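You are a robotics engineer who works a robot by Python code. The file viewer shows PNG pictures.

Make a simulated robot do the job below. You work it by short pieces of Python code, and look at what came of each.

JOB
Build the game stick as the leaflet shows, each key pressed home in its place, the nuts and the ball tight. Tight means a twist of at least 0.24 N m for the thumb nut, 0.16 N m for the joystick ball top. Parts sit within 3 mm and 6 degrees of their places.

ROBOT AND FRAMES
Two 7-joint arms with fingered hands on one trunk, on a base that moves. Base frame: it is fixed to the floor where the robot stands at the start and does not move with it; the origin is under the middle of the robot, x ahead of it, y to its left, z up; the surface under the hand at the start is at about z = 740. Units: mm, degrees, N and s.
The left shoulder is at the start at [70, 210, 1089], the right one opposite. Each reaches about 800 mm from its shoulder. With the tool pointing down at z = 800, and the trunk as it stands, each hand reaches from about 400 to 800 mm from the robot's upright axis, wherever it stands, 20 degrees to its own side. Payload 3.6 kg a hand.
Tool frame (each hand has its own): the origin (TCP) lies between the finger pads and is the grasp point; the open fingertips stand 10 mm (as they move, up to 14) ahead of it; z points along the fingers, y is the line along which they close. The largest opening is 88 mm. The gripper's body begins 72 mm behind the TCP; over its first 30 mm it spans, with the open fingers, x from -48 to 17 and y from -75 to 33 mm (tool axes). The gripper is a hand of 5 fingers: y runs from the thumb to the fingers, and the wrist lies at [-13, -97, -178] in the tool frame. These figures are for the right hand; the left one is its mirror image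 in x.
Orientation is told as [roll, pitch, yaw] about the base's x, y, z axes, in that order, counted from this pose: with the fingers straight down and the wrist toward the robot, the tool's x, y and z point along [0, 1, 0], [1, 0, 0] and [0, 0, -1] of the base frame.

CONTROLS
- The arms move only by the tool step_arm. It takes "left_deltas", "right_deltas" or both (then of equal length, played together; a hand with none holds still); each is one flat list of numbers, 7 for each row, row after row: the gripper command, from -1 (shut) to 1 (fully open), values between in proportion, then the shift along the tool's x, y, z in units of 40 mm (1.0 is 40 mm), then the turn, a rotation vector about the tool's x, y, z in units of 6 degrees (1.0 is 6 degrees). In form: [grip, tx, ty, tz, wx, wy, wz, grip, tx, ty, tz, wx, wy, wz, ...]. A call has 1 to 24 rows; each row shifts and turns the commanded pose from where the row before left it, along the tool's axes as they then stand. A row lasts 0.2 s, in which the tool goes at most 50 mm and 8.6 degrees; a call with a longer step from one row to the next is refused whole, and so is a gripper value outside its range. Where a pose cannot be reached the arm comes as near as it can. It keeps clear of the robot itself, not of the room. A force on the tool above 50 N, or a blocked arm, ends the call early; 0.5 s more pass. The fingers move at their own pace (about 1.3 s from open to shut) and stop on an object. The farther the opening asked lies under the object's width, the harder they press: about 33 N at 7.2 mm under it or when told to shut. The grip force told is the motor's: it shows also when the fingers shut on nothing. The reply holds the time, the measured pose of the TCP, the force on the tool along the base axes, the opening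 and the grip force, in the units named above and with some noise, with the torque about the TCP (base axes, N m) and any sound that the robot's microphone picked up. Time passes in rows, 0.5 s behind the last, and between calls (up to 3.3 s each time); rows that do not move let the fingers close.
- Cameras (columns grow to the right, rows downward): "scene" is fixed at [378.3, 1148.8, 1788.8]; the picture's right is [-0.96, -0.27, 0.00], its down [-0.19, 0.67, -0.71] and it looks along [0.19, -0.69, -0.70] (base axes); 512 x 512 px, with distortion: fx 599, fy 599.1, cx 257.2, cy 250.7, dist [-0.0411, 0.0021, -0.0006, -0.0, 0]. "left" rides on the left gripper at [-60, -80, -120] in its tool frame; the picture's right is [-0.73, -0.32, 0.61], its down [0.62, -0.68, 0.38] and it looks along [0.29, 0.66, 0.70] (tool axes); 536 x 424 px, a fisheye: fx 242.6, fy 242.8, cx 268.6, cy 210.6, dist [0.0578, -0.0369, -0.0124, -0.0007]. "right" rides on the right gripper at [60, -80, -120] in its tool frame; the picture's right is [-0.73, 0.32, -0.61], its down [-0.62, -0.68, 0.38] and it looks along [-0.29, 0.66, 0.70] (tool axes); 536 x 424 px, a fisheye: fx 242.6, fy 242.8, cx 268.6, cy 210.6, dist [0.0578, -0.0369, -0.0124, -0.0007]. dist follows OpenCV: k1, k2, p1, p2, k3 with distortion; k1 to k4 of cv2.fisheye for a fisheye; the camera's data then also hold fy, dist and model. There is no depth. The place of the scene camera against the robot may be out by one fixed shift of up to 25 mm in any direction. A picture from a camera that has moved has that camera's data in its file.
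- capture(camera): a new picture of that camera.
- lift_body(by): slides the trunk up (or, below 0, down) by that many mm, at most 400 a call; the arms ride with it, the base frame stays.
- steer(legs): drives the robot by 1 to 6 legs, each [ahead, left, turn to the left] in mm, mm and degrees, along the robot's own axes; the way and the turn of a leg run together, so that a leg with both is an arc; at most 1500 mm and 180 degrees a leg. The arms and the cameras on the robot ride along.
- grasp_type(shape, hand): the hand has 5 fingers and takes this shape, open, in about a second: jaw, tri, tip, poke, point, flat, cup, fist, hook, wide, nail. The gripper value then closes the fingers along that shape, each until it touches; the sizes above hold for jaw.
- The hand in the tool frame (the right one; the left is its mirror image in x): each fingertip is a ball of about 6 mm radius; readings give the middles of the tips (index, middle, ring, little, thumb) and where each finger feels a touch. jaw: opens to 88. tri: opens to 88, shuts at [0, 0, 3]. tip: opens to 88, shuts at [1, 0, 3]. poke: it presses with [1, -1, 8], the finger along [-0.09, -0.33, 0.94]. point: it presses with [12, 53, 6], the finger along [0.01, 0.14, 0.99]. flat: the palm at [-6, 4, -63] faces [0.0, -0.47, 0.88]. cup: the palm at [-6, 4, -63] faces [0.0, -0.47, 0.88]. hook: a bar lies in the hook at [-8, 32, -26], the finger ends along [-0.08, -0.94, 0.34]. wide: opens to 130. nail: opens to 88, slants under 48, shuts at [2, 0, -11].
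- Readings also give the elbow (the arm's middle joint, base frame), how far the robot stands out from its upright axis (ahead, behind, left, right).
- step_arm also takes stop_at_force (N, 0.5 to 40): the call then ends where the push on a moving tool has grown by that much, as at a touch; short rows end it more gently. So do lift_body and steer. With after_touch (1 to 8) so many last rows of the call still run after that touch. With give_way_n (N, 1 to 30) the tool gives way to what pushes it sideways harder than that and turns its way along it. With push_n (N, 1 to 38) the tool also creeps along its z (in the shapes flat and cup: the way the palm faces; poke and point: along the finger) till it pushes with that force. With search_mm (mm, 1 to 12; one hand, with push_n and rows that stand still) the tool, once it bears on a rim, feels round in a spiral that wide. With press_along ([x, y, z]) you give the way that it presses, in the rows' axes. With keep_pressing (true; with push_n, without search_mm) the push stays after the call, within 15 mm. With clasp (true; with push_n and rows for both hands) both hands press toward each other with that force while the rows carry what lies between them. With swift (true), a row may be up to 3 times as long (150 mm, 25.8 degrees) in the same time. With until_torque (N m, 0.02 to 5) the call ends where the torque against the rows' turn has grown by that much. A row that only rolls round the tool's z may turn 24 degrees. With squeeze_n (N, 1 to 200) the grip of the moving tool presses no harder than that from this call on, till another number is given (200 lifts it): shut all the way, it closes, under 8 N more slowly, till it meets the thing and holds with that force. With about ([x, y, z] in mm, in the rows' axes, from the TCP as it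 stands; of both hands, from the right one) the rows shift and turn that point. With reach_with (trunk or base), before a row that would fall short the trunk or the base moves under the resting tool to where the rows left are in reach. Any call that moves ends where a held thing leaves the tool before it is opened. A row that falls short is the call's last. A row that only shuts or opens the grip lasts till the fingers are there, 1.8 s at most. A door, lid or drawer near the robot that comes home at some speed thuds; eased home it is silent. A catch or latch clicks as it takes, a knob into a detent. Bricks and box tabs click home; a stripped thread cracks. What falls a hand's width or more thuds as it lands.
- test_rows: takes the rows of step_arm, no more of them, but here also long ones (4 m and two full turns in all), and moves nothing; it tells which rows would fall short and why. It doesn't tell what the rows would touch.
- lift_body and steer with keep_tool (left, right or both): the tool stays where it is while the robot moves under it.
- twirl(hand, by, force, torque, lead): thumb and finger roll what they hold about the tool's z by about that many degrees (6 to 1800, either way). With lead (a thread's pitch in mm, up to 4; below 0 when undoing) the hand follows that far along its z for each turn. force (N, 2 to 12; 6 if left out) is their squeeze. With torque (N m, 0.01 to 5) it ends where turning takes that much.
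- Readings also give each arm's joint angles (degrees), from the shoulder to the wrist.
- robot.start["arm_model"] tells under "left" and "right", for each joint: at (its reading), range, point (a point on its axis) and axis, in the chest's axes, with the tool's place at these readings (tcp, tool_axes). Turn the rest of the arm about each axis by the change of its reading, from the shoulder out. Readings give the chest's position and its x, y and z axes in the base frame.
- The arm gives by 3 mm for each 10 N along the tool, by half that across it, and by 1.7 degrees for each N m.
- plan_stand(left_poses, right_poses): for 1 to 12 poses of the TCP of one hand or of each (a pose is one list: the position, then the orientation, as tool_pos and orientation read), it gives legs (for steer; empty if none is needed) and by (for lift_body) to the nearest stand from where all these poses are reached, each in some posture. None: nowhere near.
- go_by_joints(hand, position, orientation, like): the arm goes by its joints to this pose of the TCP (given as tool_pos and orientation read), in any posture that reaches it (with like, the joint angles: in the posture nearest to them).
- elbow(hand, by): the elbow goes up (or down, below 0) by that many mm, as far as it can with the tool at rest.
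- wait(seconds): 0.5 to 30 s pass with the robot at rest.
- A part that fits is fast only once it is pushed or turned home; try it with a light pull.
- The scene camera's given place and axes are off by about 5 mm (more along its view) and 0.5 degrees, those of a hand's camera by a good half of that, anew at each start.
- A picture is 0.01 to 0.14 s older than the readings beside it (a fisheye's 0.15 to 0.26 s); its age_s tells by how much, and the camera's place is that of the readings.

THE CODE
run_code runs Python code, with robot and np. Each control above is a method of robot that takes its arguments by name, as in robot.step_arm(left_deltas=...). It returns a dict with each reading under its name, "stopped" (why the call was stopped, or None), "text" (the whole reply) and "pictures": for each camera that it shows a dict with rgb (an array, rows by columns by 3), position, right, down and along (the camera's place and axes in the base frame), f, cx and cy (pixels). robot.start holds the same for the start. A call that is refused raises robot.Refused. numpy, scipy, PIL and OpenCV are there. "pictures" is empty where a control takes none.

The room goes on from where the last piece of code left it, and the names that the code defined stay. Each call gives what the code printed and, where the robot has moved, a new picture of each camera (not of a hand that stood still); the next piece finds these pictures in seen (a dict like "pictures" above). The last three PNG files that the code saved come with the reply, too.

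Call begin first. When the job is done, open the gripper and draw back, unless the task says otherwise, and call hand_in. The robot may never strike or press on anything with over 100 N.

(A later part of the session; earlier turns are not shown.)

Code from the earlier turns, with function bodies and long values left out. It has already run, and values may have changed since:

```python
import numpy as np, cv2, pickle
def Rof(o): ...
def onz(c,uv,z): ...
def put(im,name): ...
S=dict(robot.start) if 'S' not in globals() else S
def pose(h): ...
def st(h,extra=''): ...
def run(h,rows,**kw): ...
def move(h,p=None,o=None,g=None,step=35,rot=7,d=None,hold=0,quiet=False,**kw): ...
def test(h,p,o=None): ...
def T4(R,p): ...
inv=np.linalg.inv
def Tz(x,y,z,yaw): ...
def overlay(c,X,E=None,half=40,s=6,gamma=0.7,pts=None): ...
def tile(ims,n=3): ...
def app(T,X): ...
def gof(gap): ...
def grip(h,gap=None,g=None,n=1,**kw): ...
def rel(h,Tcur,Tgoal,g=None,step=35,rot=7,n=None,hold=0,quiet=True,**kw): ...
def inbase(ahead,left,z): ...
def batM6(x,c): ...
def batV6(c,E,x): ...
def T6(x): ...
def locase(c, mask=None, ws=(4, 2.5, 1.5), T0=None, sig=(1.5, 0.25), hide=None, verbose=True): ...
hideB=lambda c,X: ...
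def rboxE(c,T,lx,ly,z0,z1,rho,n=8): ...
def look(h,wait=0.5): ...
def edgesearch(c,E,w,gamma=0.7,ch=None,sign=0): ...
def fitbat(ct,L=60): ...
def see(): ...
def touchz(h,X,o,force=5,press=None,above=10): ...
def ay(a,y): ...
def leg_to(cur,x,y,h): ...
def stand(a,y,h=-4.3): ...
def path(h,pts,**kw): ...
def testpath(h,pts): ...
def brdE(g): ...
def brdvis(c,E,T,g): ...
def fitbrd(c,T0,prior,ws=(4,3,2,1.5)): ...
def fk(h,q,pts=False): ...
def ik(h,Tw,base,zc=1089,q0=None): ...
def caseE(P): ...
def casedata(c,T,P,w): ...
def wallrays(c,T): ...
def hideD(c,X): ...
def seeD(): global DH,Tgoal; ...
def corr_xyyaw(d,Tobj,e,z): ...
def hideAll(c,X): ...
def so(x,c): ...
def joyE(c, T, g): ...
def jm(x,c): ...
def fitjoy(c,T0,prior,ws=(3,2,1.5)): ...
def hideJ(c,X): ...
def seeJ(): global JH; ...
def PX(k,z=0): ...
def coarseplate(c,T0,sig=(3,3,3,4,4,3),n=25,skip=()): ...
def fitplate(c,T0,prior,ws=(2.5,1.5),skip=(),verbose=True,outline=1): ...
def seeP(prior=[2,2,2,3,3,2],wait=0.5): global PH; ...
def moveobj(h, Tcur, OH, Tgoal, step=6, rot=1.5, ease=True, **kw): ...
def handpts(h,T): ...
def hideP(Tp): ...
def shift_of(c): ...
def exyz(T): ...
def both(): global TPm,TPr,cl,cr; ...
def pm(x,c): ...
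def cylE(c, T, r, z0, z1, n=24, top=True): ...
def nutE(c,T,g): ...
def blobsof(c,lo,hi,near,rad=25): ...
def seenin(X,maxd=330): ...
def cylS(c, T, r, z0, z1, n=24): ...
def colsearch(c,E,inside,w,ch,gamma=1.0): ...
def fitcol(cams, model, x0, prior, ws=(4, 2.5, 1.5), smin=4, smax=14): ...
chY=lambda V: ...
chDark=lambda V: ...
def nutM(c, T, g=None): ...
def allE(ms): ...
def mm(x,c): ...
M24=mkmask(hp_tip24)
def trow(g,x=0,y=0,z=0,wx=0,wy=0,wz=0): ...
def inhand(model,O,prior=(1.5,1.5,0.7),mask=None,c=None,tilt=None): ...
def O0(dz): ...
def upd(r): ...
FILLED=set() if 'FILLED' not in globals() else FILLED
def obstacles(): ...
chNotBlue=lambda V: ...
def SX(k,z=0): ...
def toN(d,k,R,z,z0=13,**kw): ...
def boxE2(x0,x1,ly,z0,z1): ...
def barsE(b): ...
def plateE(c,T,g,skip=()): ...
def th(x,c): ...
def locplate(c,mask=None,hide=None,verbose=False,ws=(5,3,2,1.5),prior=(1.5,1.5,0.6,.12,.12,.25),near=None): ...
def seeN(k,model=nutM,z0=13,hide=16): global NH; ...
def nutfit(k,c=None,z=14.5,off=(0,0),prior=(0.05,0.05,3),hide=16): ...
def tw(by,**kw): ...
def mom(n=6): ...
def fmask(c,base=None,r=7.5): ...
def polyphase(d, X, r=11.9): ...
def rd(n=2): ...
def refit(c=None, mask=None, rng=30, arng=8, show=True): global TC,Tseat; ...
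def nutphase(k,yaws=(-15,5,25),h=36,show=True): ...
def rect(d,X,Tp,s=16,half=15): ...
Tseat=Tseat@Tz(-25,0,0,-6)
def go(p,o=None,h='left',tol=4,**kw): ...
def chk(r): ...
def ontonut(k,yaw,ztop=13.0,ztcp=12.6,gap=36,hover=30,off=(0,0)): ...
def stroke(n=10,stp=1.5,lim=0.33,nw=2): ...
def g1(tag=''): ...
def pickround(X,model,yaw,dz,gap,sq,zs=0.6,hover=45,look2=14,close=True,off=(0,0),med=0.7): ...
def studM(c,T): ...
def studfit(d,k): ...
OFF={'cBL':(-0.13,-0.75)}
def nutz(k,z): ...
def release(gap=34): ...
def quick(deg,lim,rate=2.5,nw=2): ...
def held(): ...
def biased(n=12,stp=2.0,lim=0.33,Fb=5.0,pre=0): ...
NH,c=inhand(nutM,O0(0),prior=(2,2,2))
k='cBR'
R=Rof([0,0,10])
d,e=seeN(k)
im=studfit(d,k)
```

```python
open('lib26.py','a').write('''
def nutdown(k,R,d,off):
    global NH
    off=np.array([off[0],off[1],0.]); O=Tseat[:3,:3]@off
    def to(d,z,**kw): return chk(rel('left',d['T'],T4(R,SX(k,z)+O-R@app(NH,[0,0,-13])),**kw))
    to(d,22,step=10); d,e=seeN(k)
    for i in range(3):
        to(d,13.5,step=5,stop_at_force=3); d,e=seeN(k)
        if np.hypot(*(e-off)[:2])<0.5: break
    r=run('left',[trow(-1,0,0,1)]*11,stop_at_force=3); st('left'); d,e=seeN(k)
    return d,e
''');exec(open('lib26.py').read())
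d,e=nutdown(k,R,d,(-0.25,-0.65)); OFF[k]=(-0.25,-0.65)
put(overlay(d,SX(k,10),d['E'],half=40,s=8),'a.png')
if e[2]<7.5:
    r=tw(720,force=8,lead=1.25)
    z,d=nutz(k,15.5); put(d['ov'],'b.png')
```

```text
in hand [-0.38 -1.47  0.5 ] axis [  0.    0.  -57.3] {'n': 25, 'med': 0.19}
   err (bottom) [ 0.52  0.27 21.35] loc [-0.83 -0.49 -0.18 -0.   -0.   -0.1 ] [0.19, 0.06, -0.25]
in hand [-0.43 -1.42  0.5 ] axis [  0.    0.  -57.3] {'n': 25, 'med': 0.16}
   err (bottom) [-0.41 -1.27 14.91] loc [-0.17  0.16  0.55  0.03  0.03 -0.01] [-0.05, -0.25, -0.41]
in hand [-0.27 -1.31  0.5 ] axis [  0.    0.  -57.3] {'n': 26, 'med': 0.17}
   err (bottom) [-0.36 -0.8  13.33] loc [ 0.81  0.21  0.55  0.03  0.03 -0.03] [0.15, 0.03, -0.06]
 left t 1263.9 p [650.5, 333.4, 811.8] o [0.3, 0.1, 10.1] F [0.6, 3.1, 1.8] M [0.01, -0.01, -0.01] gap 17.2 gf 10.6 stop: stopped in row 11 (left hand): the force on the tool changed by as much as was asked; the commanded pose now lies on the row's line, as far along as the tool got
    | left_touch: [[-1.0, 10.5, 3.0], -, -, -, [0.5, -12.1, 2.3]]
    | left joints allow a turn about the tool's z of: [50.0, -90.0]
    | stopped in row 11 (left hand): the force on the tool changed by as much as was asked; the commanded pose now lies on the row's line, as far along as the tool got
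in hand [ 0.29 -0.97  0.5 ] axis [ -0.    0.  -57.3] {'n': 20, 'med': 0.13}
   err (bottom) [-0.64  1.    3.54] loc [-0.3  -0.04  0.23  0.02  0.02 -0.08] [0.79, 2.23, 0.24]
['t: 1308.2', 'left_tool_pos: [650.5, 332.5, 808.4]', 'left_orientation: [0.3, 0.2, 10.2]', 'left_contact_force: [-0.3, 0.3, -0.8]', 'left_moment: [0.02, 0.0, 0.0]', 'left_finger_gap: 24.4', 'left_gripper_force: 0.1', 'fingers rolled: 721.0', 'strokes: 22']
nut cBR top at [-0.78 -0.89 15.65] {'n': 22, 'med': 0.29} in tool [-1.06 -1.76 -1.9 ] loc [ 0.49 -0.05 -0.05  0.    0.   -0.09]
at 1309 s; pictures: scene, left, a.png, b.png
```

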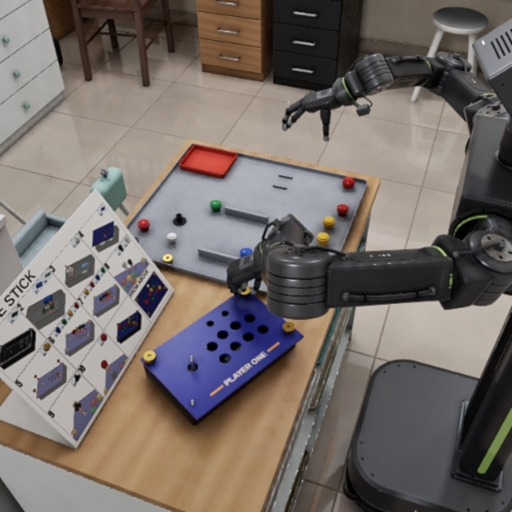

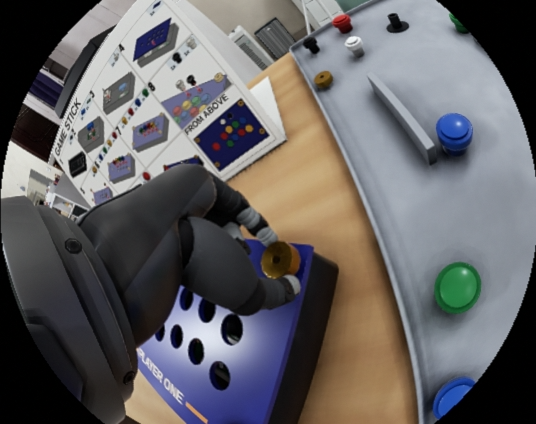

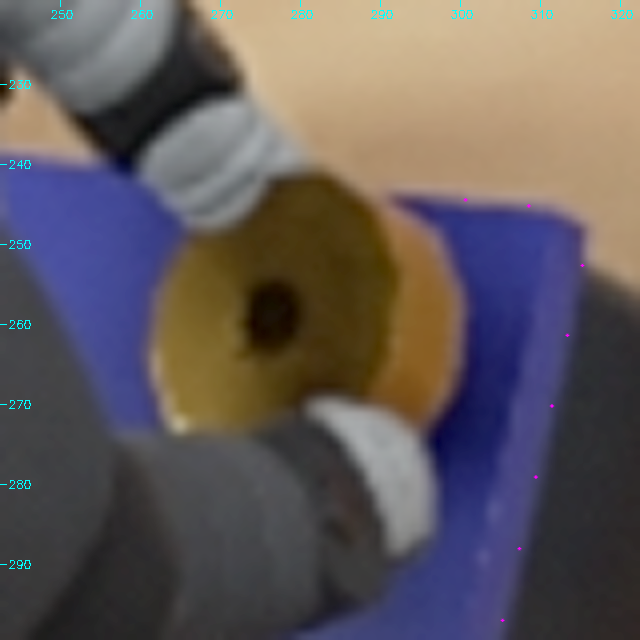

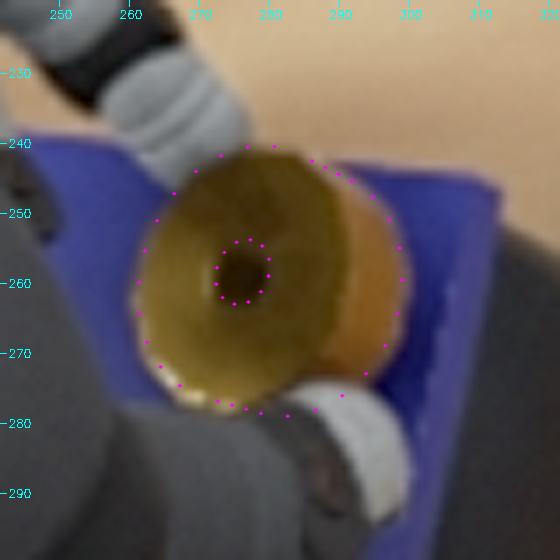

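```python
run('left',[trow(gof(30),-0.8,-1.2,0)])
r=tw(690,force=8,lead=0.6)
z,d=nutz(k,13.5); put(d['ov'],'b.png')
```

```text
['t: 1376.4', 'left_tool_pos: [645.2, 331.5, 808.5]', 'left_orientation: [0.0, -0.1, 17.4]', 'left_contact_force: [1.9, -0.5, -0.4]', 'left_mean force: [0.56, 0.84, 0.1]', 'left_moment: [0.0, 0.0, 0.02]', 'left_finger_gap: 32.4', 'left_gripper_force: 0.1', 'left_touch: [[-0.3, 17.6, 2.9], -, -, -, -]', 'fingers rolled: 690.0', 'strokes: 19']
nut cBR top at [-0.92 -0.9  14.84] {'n': 33, 'med': 0.42} in tool [-0.78  4.65 -1.12] loc [ 0.66  0.44  0.2   0.01  0.02 -0.07]
at 1377 s; pictures: scene, left, b.png
```

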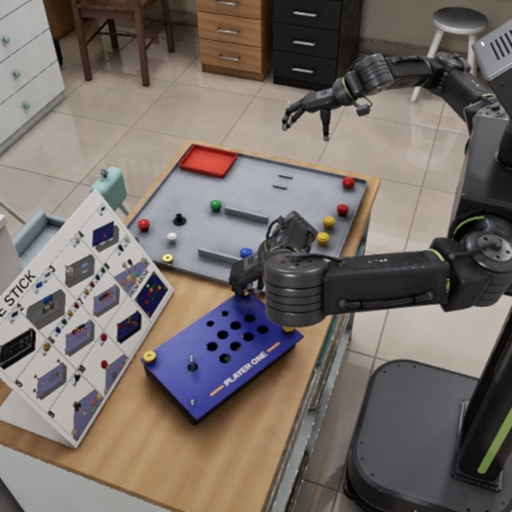

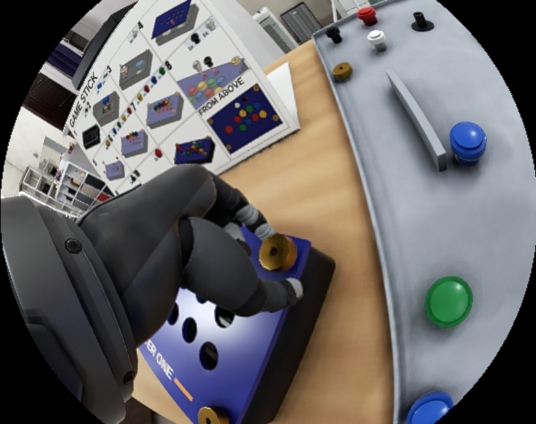

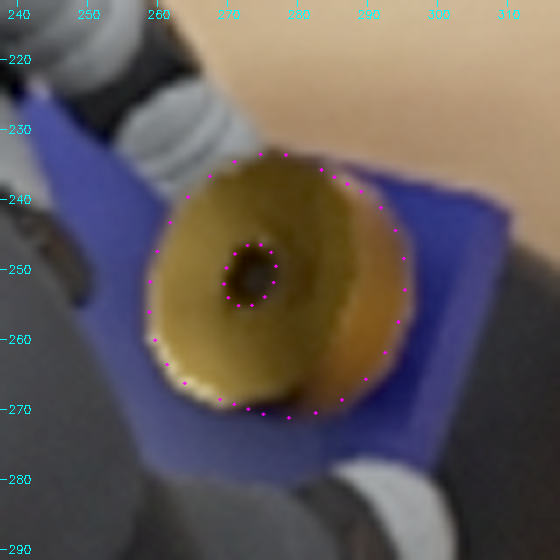

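```python
run('left',[trow(gof(40),0,3,0)]); FILLED.add('cBR')
cs=nutphase('cBR',yaws=(-25,5,40),show=False)
put(tile([rect(d,d['X'],Tseat) for d in cs],3),'a.png')
print([app(inv(Tseat),d['X'])-PX('cBR') for d in cs])
```

```text
[(8.4, 0.08, 114), (11.4, 0.06, 114), (28.6, 0.2, 114), (28.5, 0.07, 114), (12.1, 0.1, 114), (12.5, 0.1, 114)] => 6.522216520198651 0.0250721663589968
top [-1.06 -0.11 13.58] {'n': 117, 'med': 0.39}
[array([-0.74, -0.6 , 13.  ]), array([-0.98,  0.37, 13.  ]), array([-1.17,  0.91, 13.  ])]
at 1388 s; pictures: scene, left, a.png
```

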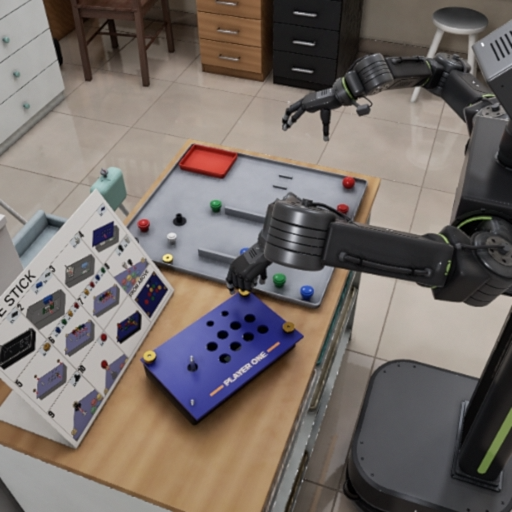

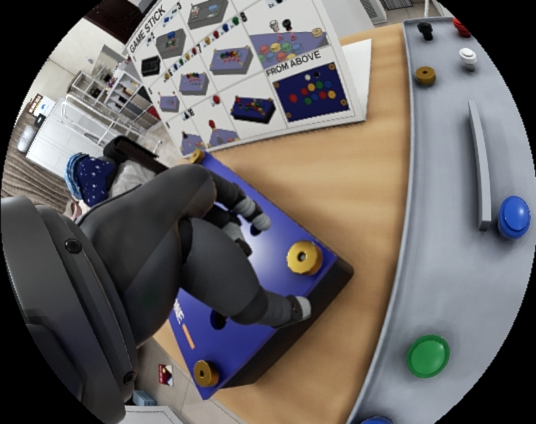

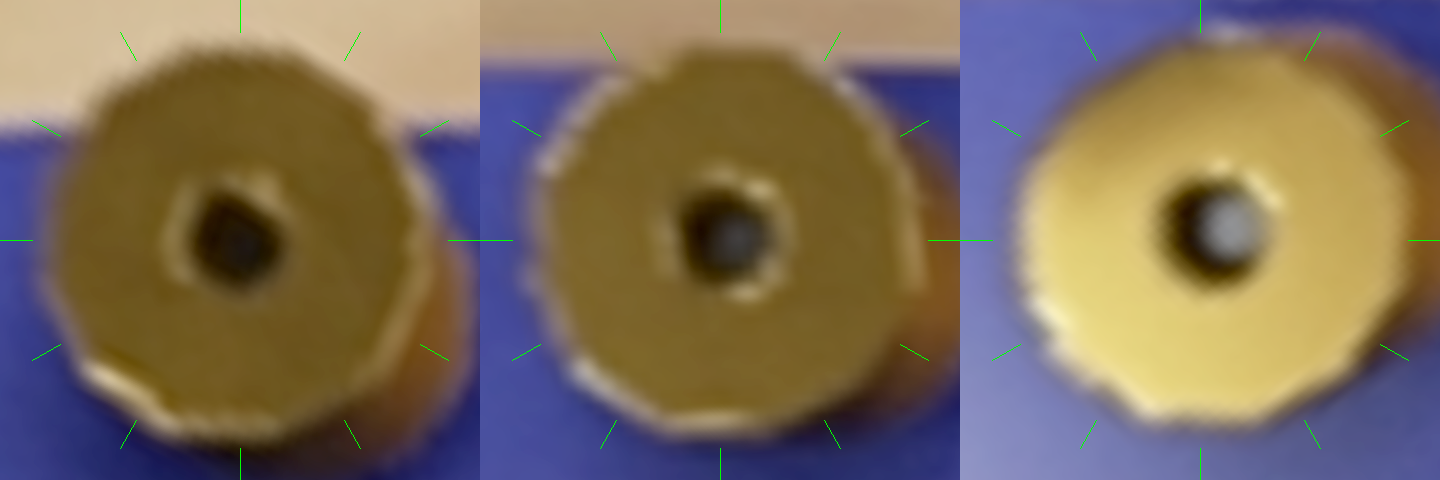

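```python
open('lib26.py','a').write('''
def tighten(maxdeg=70,lim=0.285,Fb=4.0):
    grip('left',g=-1,squeeze_n=200); g1('shut'); out=[]; y0=S['left_orientation'][2]; tot=0; turned=0
    while turned<maxdeg:
        mz=np.mean(out[-2:]) if out else 0; stp=8 if mz<0.17 else 5 if mz<0.23 else 2.5
        Ft=np.array(S['left_contact_force'])@pose('left')[1]; want=Fb*np.clip(mz/0.2,0.2,1)
        dx=float(np.clip(-(want-Ft[0])*0.1,-0.4,0.4)); dx=float(np.clip(dx,-1.6-tot,1.6-tot)); tot+=dx; dy=float(np.clip(Ft[1]*0.12,-0.6,0.6))
        n=2 if stp>4 else 1
        r=run('left',[trow(-1,x=dx/n,y=dy/n,wz=stp/n)]*n); turned+=stp; mz=r['left_moment'][2]; tp=S['left_fingertips']; Ft=np.array(S['left_contact_force'])@pose('left')[1]; out.append(mz)
        print('turn %.1f dx %.1f Mz %.2f Ft'%(y0-S['left_orientation'][2],tot,mz),Ft,'gap',S['left_finger_gap'],tp[0],tp[4],r['stopped'] or '')
        if r['stopped'] or not held() or abs(tp[4][0])>4.5 or abs(tp[0][0])>4.5: break
        if len(out)>=3 and np.mean(out[-3:])>lim: break
        if len(out)>=3 and max(out)>0.24 and mz<max(out)-0.11: break
    if held():
        ms=[upd(robot.wait(seconds=0.5))['left_moment'][2] for i in range(2)]; print('hold',ms)
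    return release(),out
''');exec(open('lib26.py').read())
d=ontonut('cBR',27,ztcp=12.3,gap=34)
ok,ms=tighten(62)
```

```text
nut in tool [ 0.15 -0.12 -0.24] {'n': 35, 'med': 0.26} on plate [-1.05  0.98 13.  ] loc [-0.59 -0.04  0.18  0.01  0.02 -0.04] phase (12.8, 0.12, 114) (14.5, 0.18, 100) None
shut t 1394.4 z 806.6 gap 16.9 gf 33.2 F [-2.6, -1.9, 0.7] Mz 0.01 [-0.7, 15.0, 2.8] [0.5, -14.7, 2.1] [[0.4, 12.7, 3.0], None, None, None, [0.1, -11.5, 1.8]]
turn 7.5 dx -0.1 Mz 0.07 Ft [ 0.97 -2.73 -0.31] gap 17.4 [-0.7, 15.0, 2.8] [-1.8, -14.5, 2.0] 
turn 15.6 dx -0.2 Mz 0.13 Ft [ 2.67 -3.64 -0.83] gap 17.6 [-0.7, 15.0, 2.8] [-4.2, -14.0, 2.0] 
turn 23.6 dx -0.1 Mz 0.14 Ft [ 1.62 -3.71  0.1 ] gap 17.6 [-0.2, 16.1, 2.8] [-2.8, -13.7, 1.6] 
turn 31.6 dx -0.2 Mz 0.21 Ft [ 1.55 -4.43 -1.23] gap 17.9 [0.2, 17.7, 2.7] [-3.3, -13.2, 1.1] 
turn 36.3 dx -0.4 Mz 0.22 Ft [ 0.14 -2.87  0.68] gap 18.1 [0.2, 17.7, 2.7] [-1.1, -12.5, 0.5] 
turn 41.3 dx -0.8 Mz 0.22 Ft [ 1.35 -1.58 -0.1 ] gap 19.0 [0.2, 17.7, 2.7] [0.6, -12.8, 1.3] 
turn 46.4 dx -1.1 Mz 0.22 Ft [ 1.18 -1.47 -0.21] gap 19.1 [0.2, 17.7, 2.7] [0.6, -12.8, 1.3] 
turn 51.4 dx -1.3 Mz 0.29 Ft [ 4.33 -3.28 -0.04] gap 19.4 [0.2, 17.7, 2.7] [0.6, -12.8, 1.3] 
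turn 53.7 dx -1.3 Mz 0.29 Ft [ 3.89 -0.95 -0.23] gap 19.5 [-0.3, 18.0, 3.2] [0.6, -12.8, 1.3] 
turn 56.1 dx -1.3 Mz 0.30 Ft [ 1.53 -1.76 -0.82] gap 19.5 [-0.3, 18.0, 3.2] [0.6, -12.8, 1.3] 
hold [0.29, 0.31]
at 1406 s; pictures: scene, left
```

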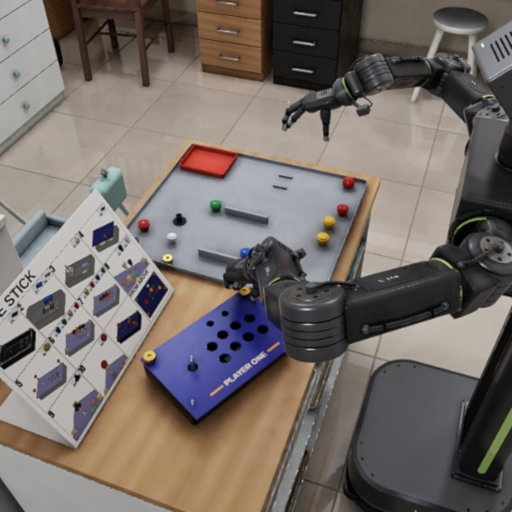

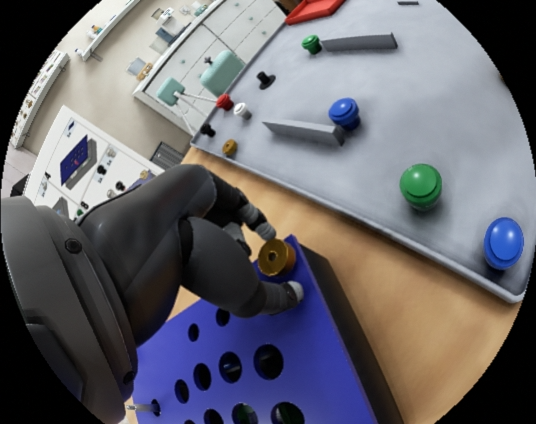

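```python
move('left',d=[0,0,70],step=10,stop_at_force=4,quiet=True)
go(inbase(540,120,930),[0,0,-5],g=gof(34))
stand(178,130)
print(test('left',[873,243,757],[0,0,-5]))
go([860,235,900],[0,0,-5]); go([873,243,835],[0,0,-5])
c=look('left'); c['mask']=fmask(c)
put(overlay(c,[873,243,757],allE(nutM(c,Tz(873,243,756.9,0))),half=80,s=5),'a.png')
```

```text
base [186.1, 125.3, -4.3]
every row is in reach
left fingertips at the last pose, as now bent (base frame): [[896.0, 241.0, 754.0], [870.0, 251.0, 797.0], [869.0, 264.0, 804.0], [869.0, 274.0, 809.0], [849.0, 245.0, 754.0]]
at 1416 s; pictures: scene, right, left, a.png
```

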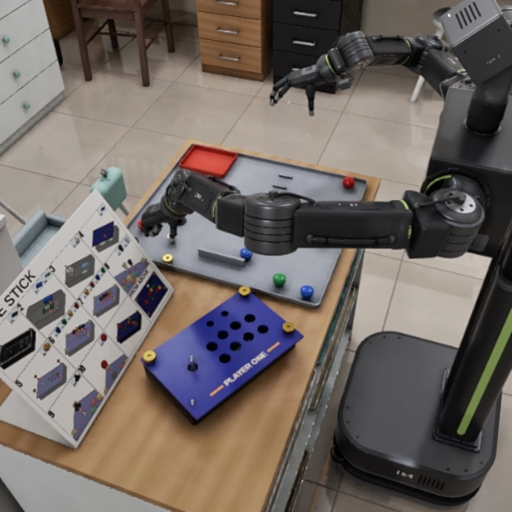

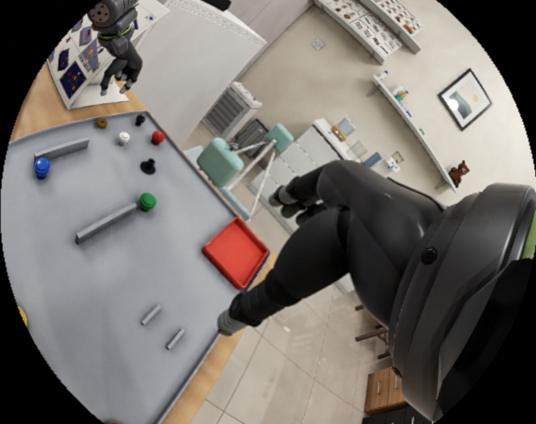

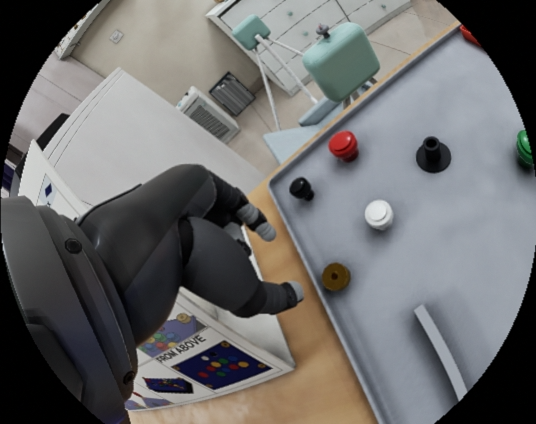

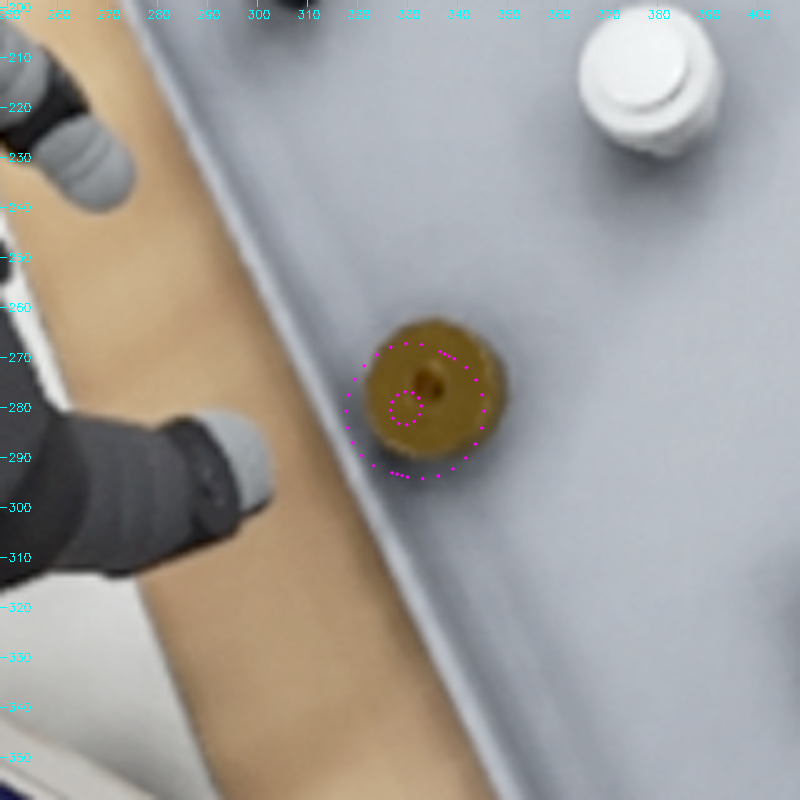

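```python
X=onz(c,np.array([334.,275.5]),756.7); print(X)
for nm,uv,z in (('rim',(320,288),757),('rim',(290,228),757),('white',(376,211),772),('black',(299,184),772),('red',(342,139),775),('cover',(431,141),775)): print(nm,onz(c,np.array(uv,float),z))
cfar=c
XD=pickround(X,nutM,-5,0,33,10)
if not held(): raise Exception('no nut')
chk(run('left',[trow(-1,0,0,-8)]*5)); g1('lifted')
NH,c=inhand(nutM,O0(0),prior=(2,2,2))
```

```text
[873.69 237.39 756.7 ]
rim [872.41 254.16 757.  ]
rim [945.35 248.44 757.  ]
white [886.63 174.61 772.  ]
black [968.37 210.47 772.  ]
red [969.68 146.42 775.  ]
cover [895.63  97.05 775.  ]
fit [873.63 237.4  756.41] {'n': 39, 'med': 0.15}
fit [873.78 237.79 756.25] {'n': 38, 'med': 0.14}
in tool [ 0.29 -0.14  0.71] {'n': 41, 'med': 0.17} None
 left t 1423.1 p [874.3, 238.2, 756.9] o [0.1, 0.4, -4.7] F [-0.7, 0.4, -0.1] M [0.0, -0.01, 0.01] gap 18.4 gf 10.2 stop: None
    | left_mean force: [-0.06, -0.11, 0.09]
    | left_touch: [[-0.2, 13.3, 2.8], -, -, -, [0.3, -12.3, 3.4]]
    | right_mean force: [-0.01, -0.08, 0.06]
    | left joints allow a turn about the tool's z of: [10.0, -70.0]
lifted t 1424.8 z 797.4 gap 18.3 gf 9.8 F [0.8, 1.0, -0.1] Mz 0.04 [0.2, 17.5, 3.1] [0.4, -15.6, 3.1] [[0.0, 12.4, 3.3], None, None, None, [0.3, -10.0, 2.6]]
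in hand [0.27 1.32 0.17] axis [ -0.    0.  -57.3] {'n': 24, 'med': 0.18}
at 1425 s; pictures: scene, left, a.png
```

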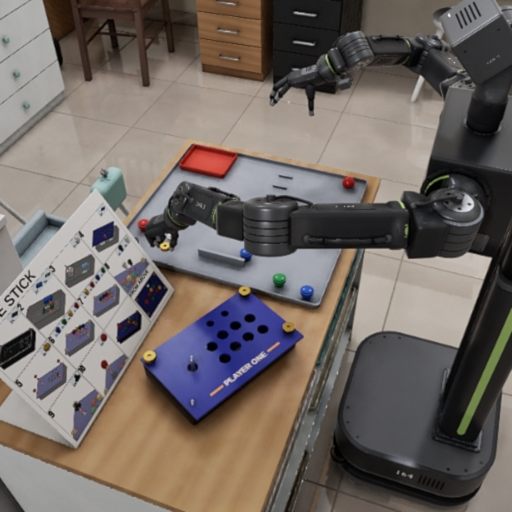

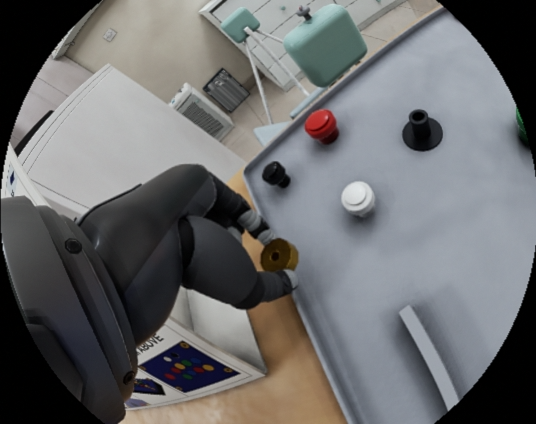

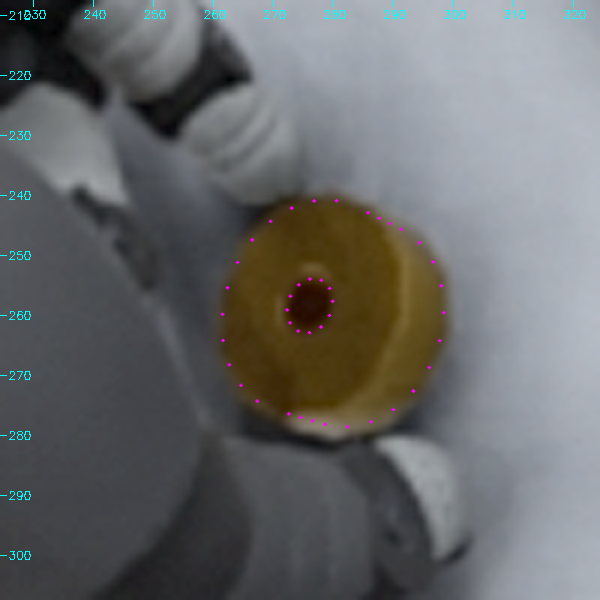

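```python
cfar2=c
go([850,225,880],[0,0,-5]); go(inbase(500,130,930),[0,0,5]); g1()
stand(110,450)
k='cFL'; R=Rof([0,0,10])
go(SX(k,110),R)
d=refit(mask=M24,rng=8,arng=2,show=False)
go(SX(k,54),R); NZ=0.4
d,e=seeN(k); im=studfit(d,k); g1()
put(tile([overlay(d,SX(k),d['E'],half=70,s=4),im]),'a.png')
```

```text
t 1428.2 z 927.4 gap 19.2 gf 9.9 F [-0.4, -0.6, 0.1] Mz 0.01 [0.2, 16.3, 3.3] [0.6, -14.8, 3.1] [[0.1, 12.9, 2.8], None, None, None, [-0.1, -11.6, 2.5]]
base [140.3, 447.8, -4.2]
locplate [-0.    0.    0.19 -0.   -0.01  0.  ] 257 0.13
plate [659.28 475.84 795.  ] -31.44333386026767 coarse [2. 2. 0.] 0.07319775599347711
in hand [0.12 1.47 0.4 ] axis [ -0.    0.  -57.3] {'n': 21, 'med': 0.08}
   err (bottom) [ 1.52  0.93 40.2 ] loc [-0.02  0.58  0.06 -0.    0.   -0.01] [0.14, -0.02, -0.14]
stud off [-0.07 -0.92] {'n': 22, 'med': 0.4}
 t 1433.9 z 848.7 gap 19.3 gf 9.8 F [0.4, 0.5, 0.3] Mz -0.02 [0.2, 16.3, 3.3] [0.4, -14.9, 1.7] [[-0.2, 13.4, 2.6], None, None, None, [0.5, -10.8, 2.6]]
at 1434 s; pictures: scene, right, left, a.png
```

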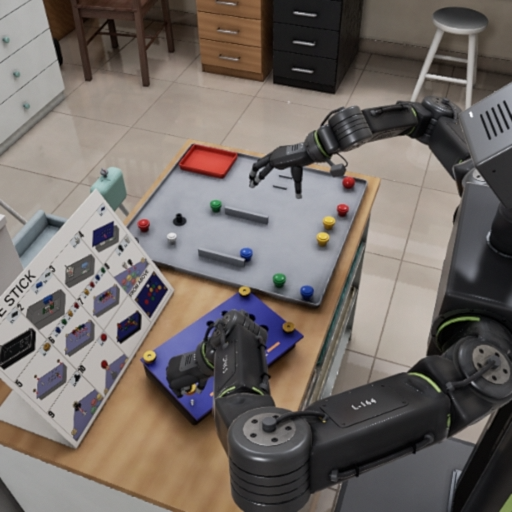

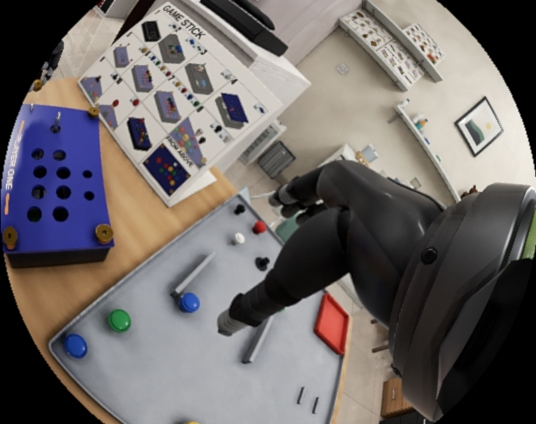

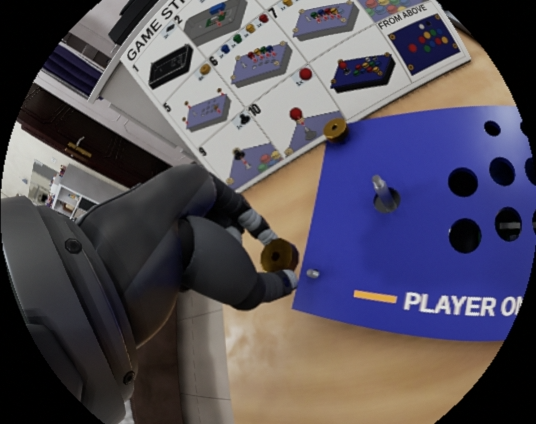

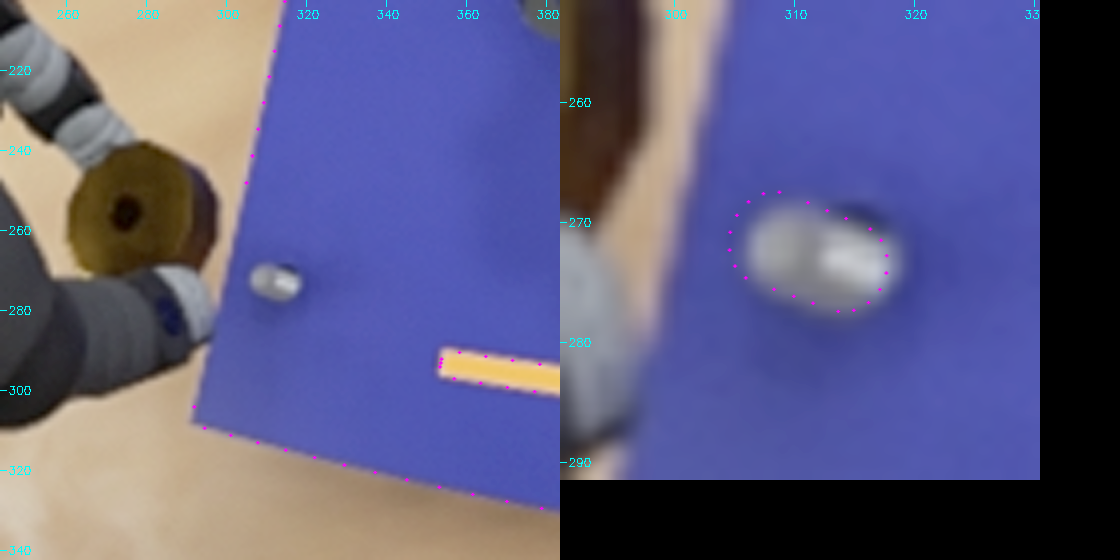

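```python
d,e=nutdown(k,R,d,(-0.3,-0.4)); OFF[k]=(-0.5,0.3)
put(overlay(d,SX(k,10),d['E'],half=40,s=8),'a.png')
if e[2]<7.5:
    r=tw(900,force=8,lead=1.25)
    z,d=nutz(k,14.5); put(d['ov'],'b.png')
```

```text
in hand [0.3  1.64 0.41] axis [ -0.    0.  -57.3] {'n': 23, 'med': 0.08}
   err (bottom) [-0.57  0.32 22.22] loc [-0.62  0.35 -0.01  0.    0.   -0.07] [-0.37, -0.13, -0.26]
in hand [0.41 1.56 0.41] axis [ -0.    0.  -57.3] {'n': 24, 'med': 0.22}
   err (bottom) [-0.54 -0.7  14.32] loc [-0.49  1.36  0.31 -0.   -0.   -0.02] [0.16, -0.19, -0.4]
 left t 1439.3 p [664.7, 617.8, 810.3] o [0.1, 0.3, 10.0] F [0.7, 1.9, 0.7] M [-0.01, -0.04, 0.0] gap 17.4 gf 10.0 stop: None
    | left_touch: [[-0.4, 13.3, 3.3], -, -, -, [1.0, -10.8, 1.9]]
    | left joints allow a turn about the tool's z of: [50.0, -90.0]
in hand [1.42 1.86 0.4 ] axis [ -0.    0.  -57.3] {'n': 23, 'med': 0.12}
   err (bottom) [-0.39  0.9   2.49] loc [-0.39  0.17 -0.31  0.02  0.02 -0.04] [0.35, 2.19, 1.12]
['t: 1493.3', 'left_tool_pos: [664.3, 617.8, 808.2]', 'left_orientation: [0.1, 0.4, 10.0]', 'left_contact_force: [0.3, -0.3, -0.6]', 'left_moment: [0.0, 0.02, 0.04]', 'left_finger_gap: 24.6', 'left_gripper_force: 0.1', 'fingers rolled: 901.0', 'strokes: 27']
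nut cFL top at [-0.87  0.07 12.84] {'n': 29, 'med': 0.28} in tool [1.6  2.08 0.02] loc [-0.53  0.73  0.05  0.    0.01 -0.04]
at 1494 s; pictures: scene, left, a.png, b.png
```

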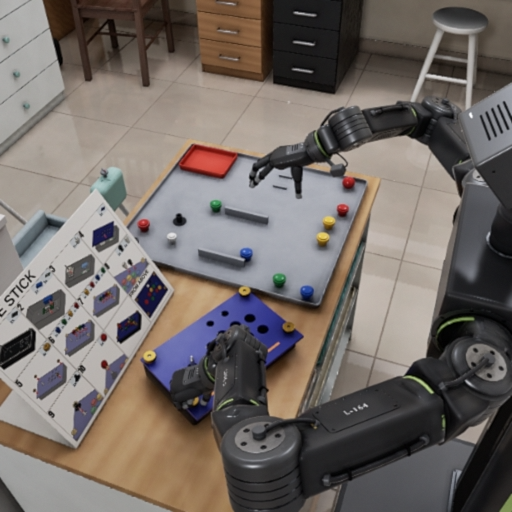

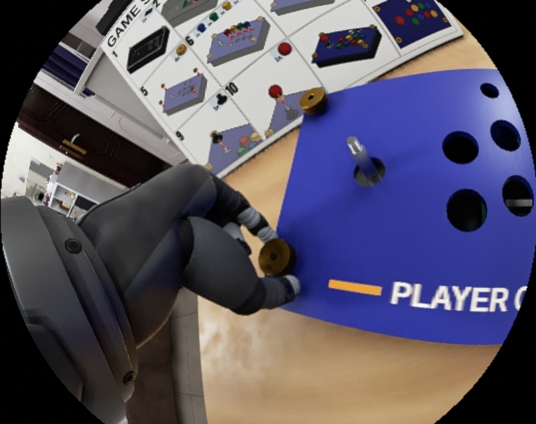

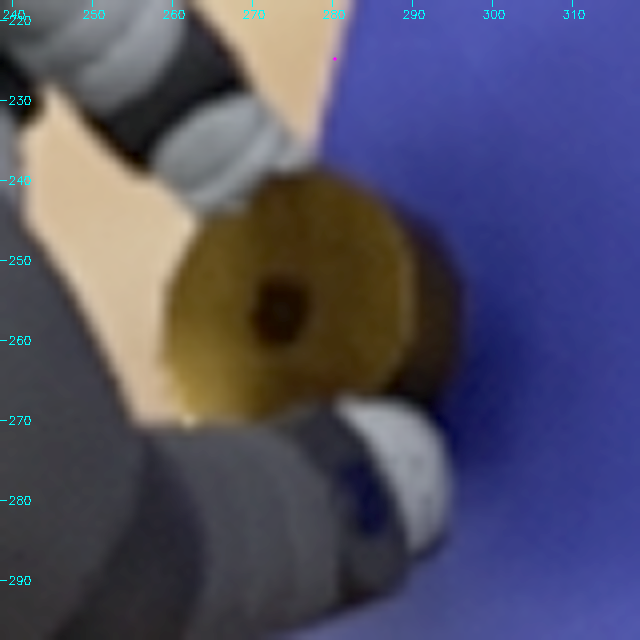

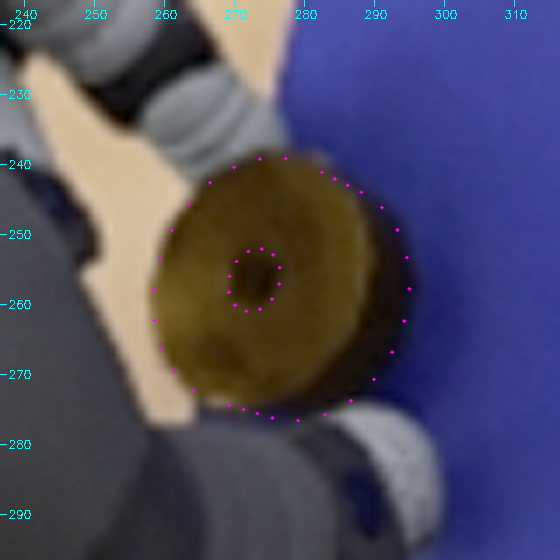

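```python
run('left',[trow(gof(30),1.4,1.8,0)])
r=tw(360,force=8,lead=0.6)
z,d=nutz(k,13); put(d['ov'],'b.png')
```

```text
['t: 1527.1', 'left_tool_pos: [665.4, 620.6, 807.1]', 'left_orientation: [-0.3, 0.3, -20.2]', 'left_contact_force: [0.2, 1.3, 0.6]', 'left_mean force: [0.34, 0.7, 0.2]', 'left_moment: [0.03, 0.03, 0.03]', 'left_finger_gap: 26.5', 'left_gripper_force: 0.1', 'fingers rolled: 359.0', 'strokes: 11']
nut cFL top at [-0.78 -0.06 12.25] {'n': 31, 'med': 0.24} in tool [-0.82  0.93  0.7 ] loc [ 0.12  0.01 -0.02  0.    0.   -0.02]
at 1528 s; pictures: scene, left, b.png
```

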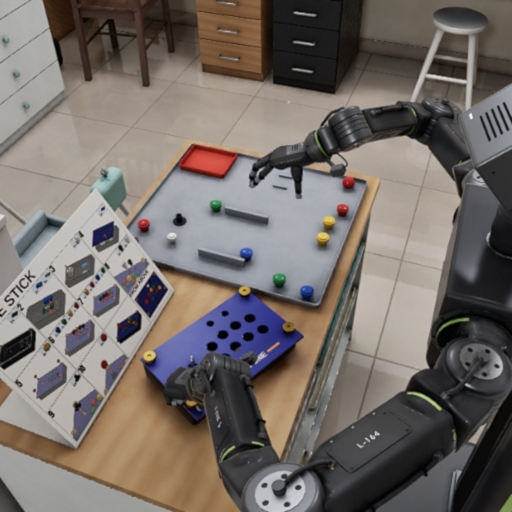

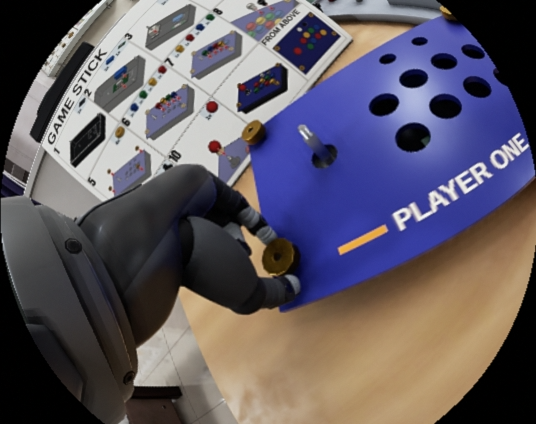

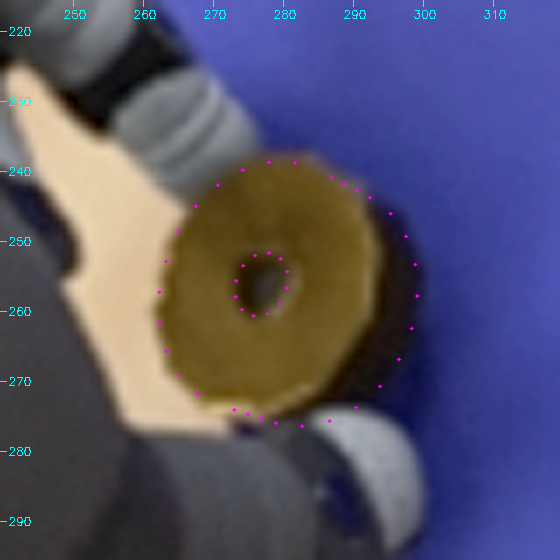

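```python
run('left',[trow(gof(40),0,0,0)]); FILLED.add('cFL')
cs=nutphase('cFL',yaws=(-25,5,35),show=False)
put(tile([rect(d,d['X'],Tseat) for d in cs],3),'a.png')
```

```text
[(19.9, 0.11, 114), (19.3, 0.11, 114), (17.3, 0.1, 114), (16.4, 0.09, 114), (21.1, 0.08, 114), (19.8, 0.1, 114)] => 18.972510143021672 0.09325676031310329
top [-0.88 -0.11 12.43] {'n': 117, 'med': 0.34}
at 1537 s; pictures: scene, left, a.png
```

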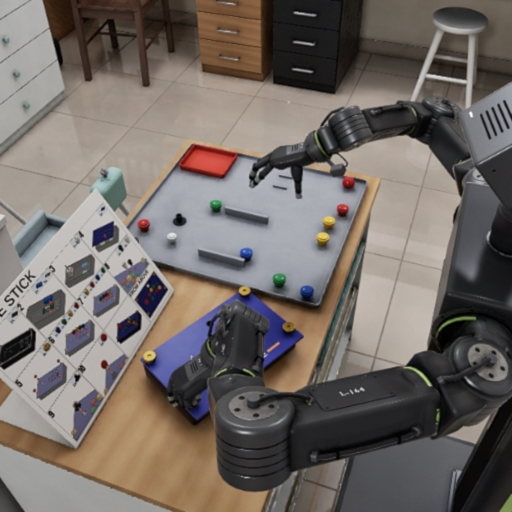

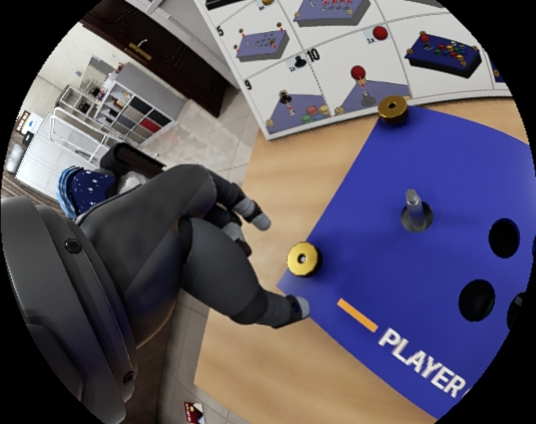

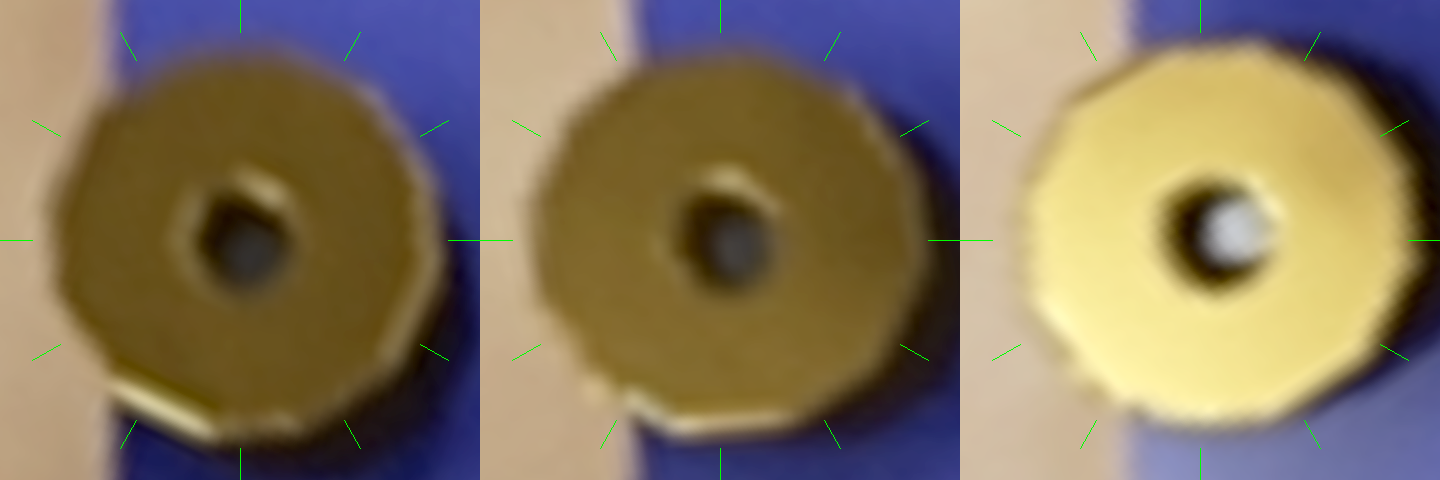

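```python
d=ontonut('cFL',34,ztcp=12.3,gap=34)
ok,ms=tighten(66)
```

```text
nut in tool [-0.26 -0.23 -1.13] {'n': 29, 'med': 0.26} on plate [-0.64 -0.2  13.  ] loc [ 0.36  0.31  0.15  0.01 -0.02  0.02] phase (22.8, 0.12, 95) (22.4, 0.15, 66) None
shut t 1543.0 z 806.8 gap 18.6 gf 33.4 F [-2.1, -1.5, 0.3] Mz -0.01 [-1.2, 15.2, 2.7] [-0.6, -15.3, 2.2] [[-1.2, 11.8, 3.0], None, None, None, [0.2, -12.6, 1.7]]
turn 8.1 dx -0.1 Mz 0.04 Ft [ 0.75 -1.3  -0.09] gap 17.0 [0.4, 14.7, 3.2] [-1.9, -14.6, 1.5] 
turn 16.2 dx -0.1 Mz 0.05 Ft [ 4.15 -3.08 -0.26] gap 15.6 [-0.4, 13.1, 2.2] [-4.4, -11.0, 0.8] 
turn 24.0 dx 0.2 Mz 0.04 Ft [ 2.9  -3.14  0.21] gap 15.3 [-0.4, 13.1, 2.2] [-7.2, -10.0, 1.0] 
SLIPPED [[-0.4, 13.1, 2.2], [7.6, -2.1, -48.8], [21.4, -3.9, -55.0], [31.2, -4.6, -61.0], [-7.2, -10.0, 1.0]]
at 1550 s; pictures: scene, left
```

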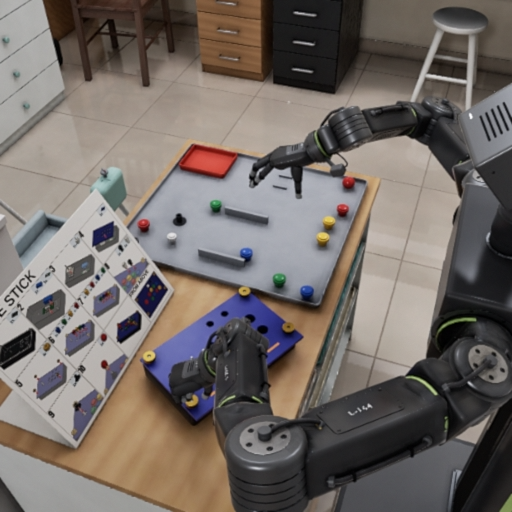

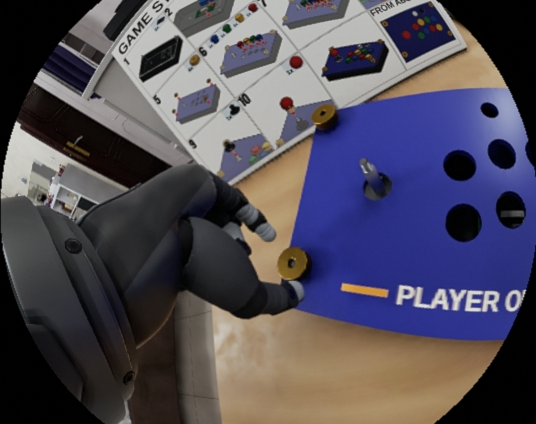

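```python
open('lib26.py','a').write('''
def release(gap=34):
    tp=np.array(S['left_fingertips'])
    if tp[4,1]<-6 and tp[0,1]>6: grip('left',gap); return held0
    print('SLIPPED',S['left_fingertips']); move('left',d=[0,0,22],step=5,quiet=True); grip('left',gap); return False
held0=True
''');exec(open('lib26.py').read())
go(app(Tseat,[-60,90,90]),[0,0,0],g=gof(50))
d=refit(rng=12,arng=3,show=False)
go(SX('cFL',50),[0,0,0])
cs=nutphase('cFL',yaws=(-25,5),show=False)
put(tile([rect(d,d['X'],Tseat) for d in cs],3),'a.png')
```

```text
locplate [-0.   -0.    0.19 -0.   -0.01  0.01] 310 0.1
plate [658.68 477.41 795.  ] -31.524340583145218 coarse [ 0.  0. -1.] 0.0746366584209244
[(21.7, 0.14, 114), (20.2, 0.13, 114), (17.2, 0.14, 114), (17.7, 0.11, 114)] => 19.260494765626298 0.12023848210943305
top [-0.48  0.06 11.81] {'n': 77, 'med': 0.21}
at 1558 s; pictures: scene, left, a.png
```

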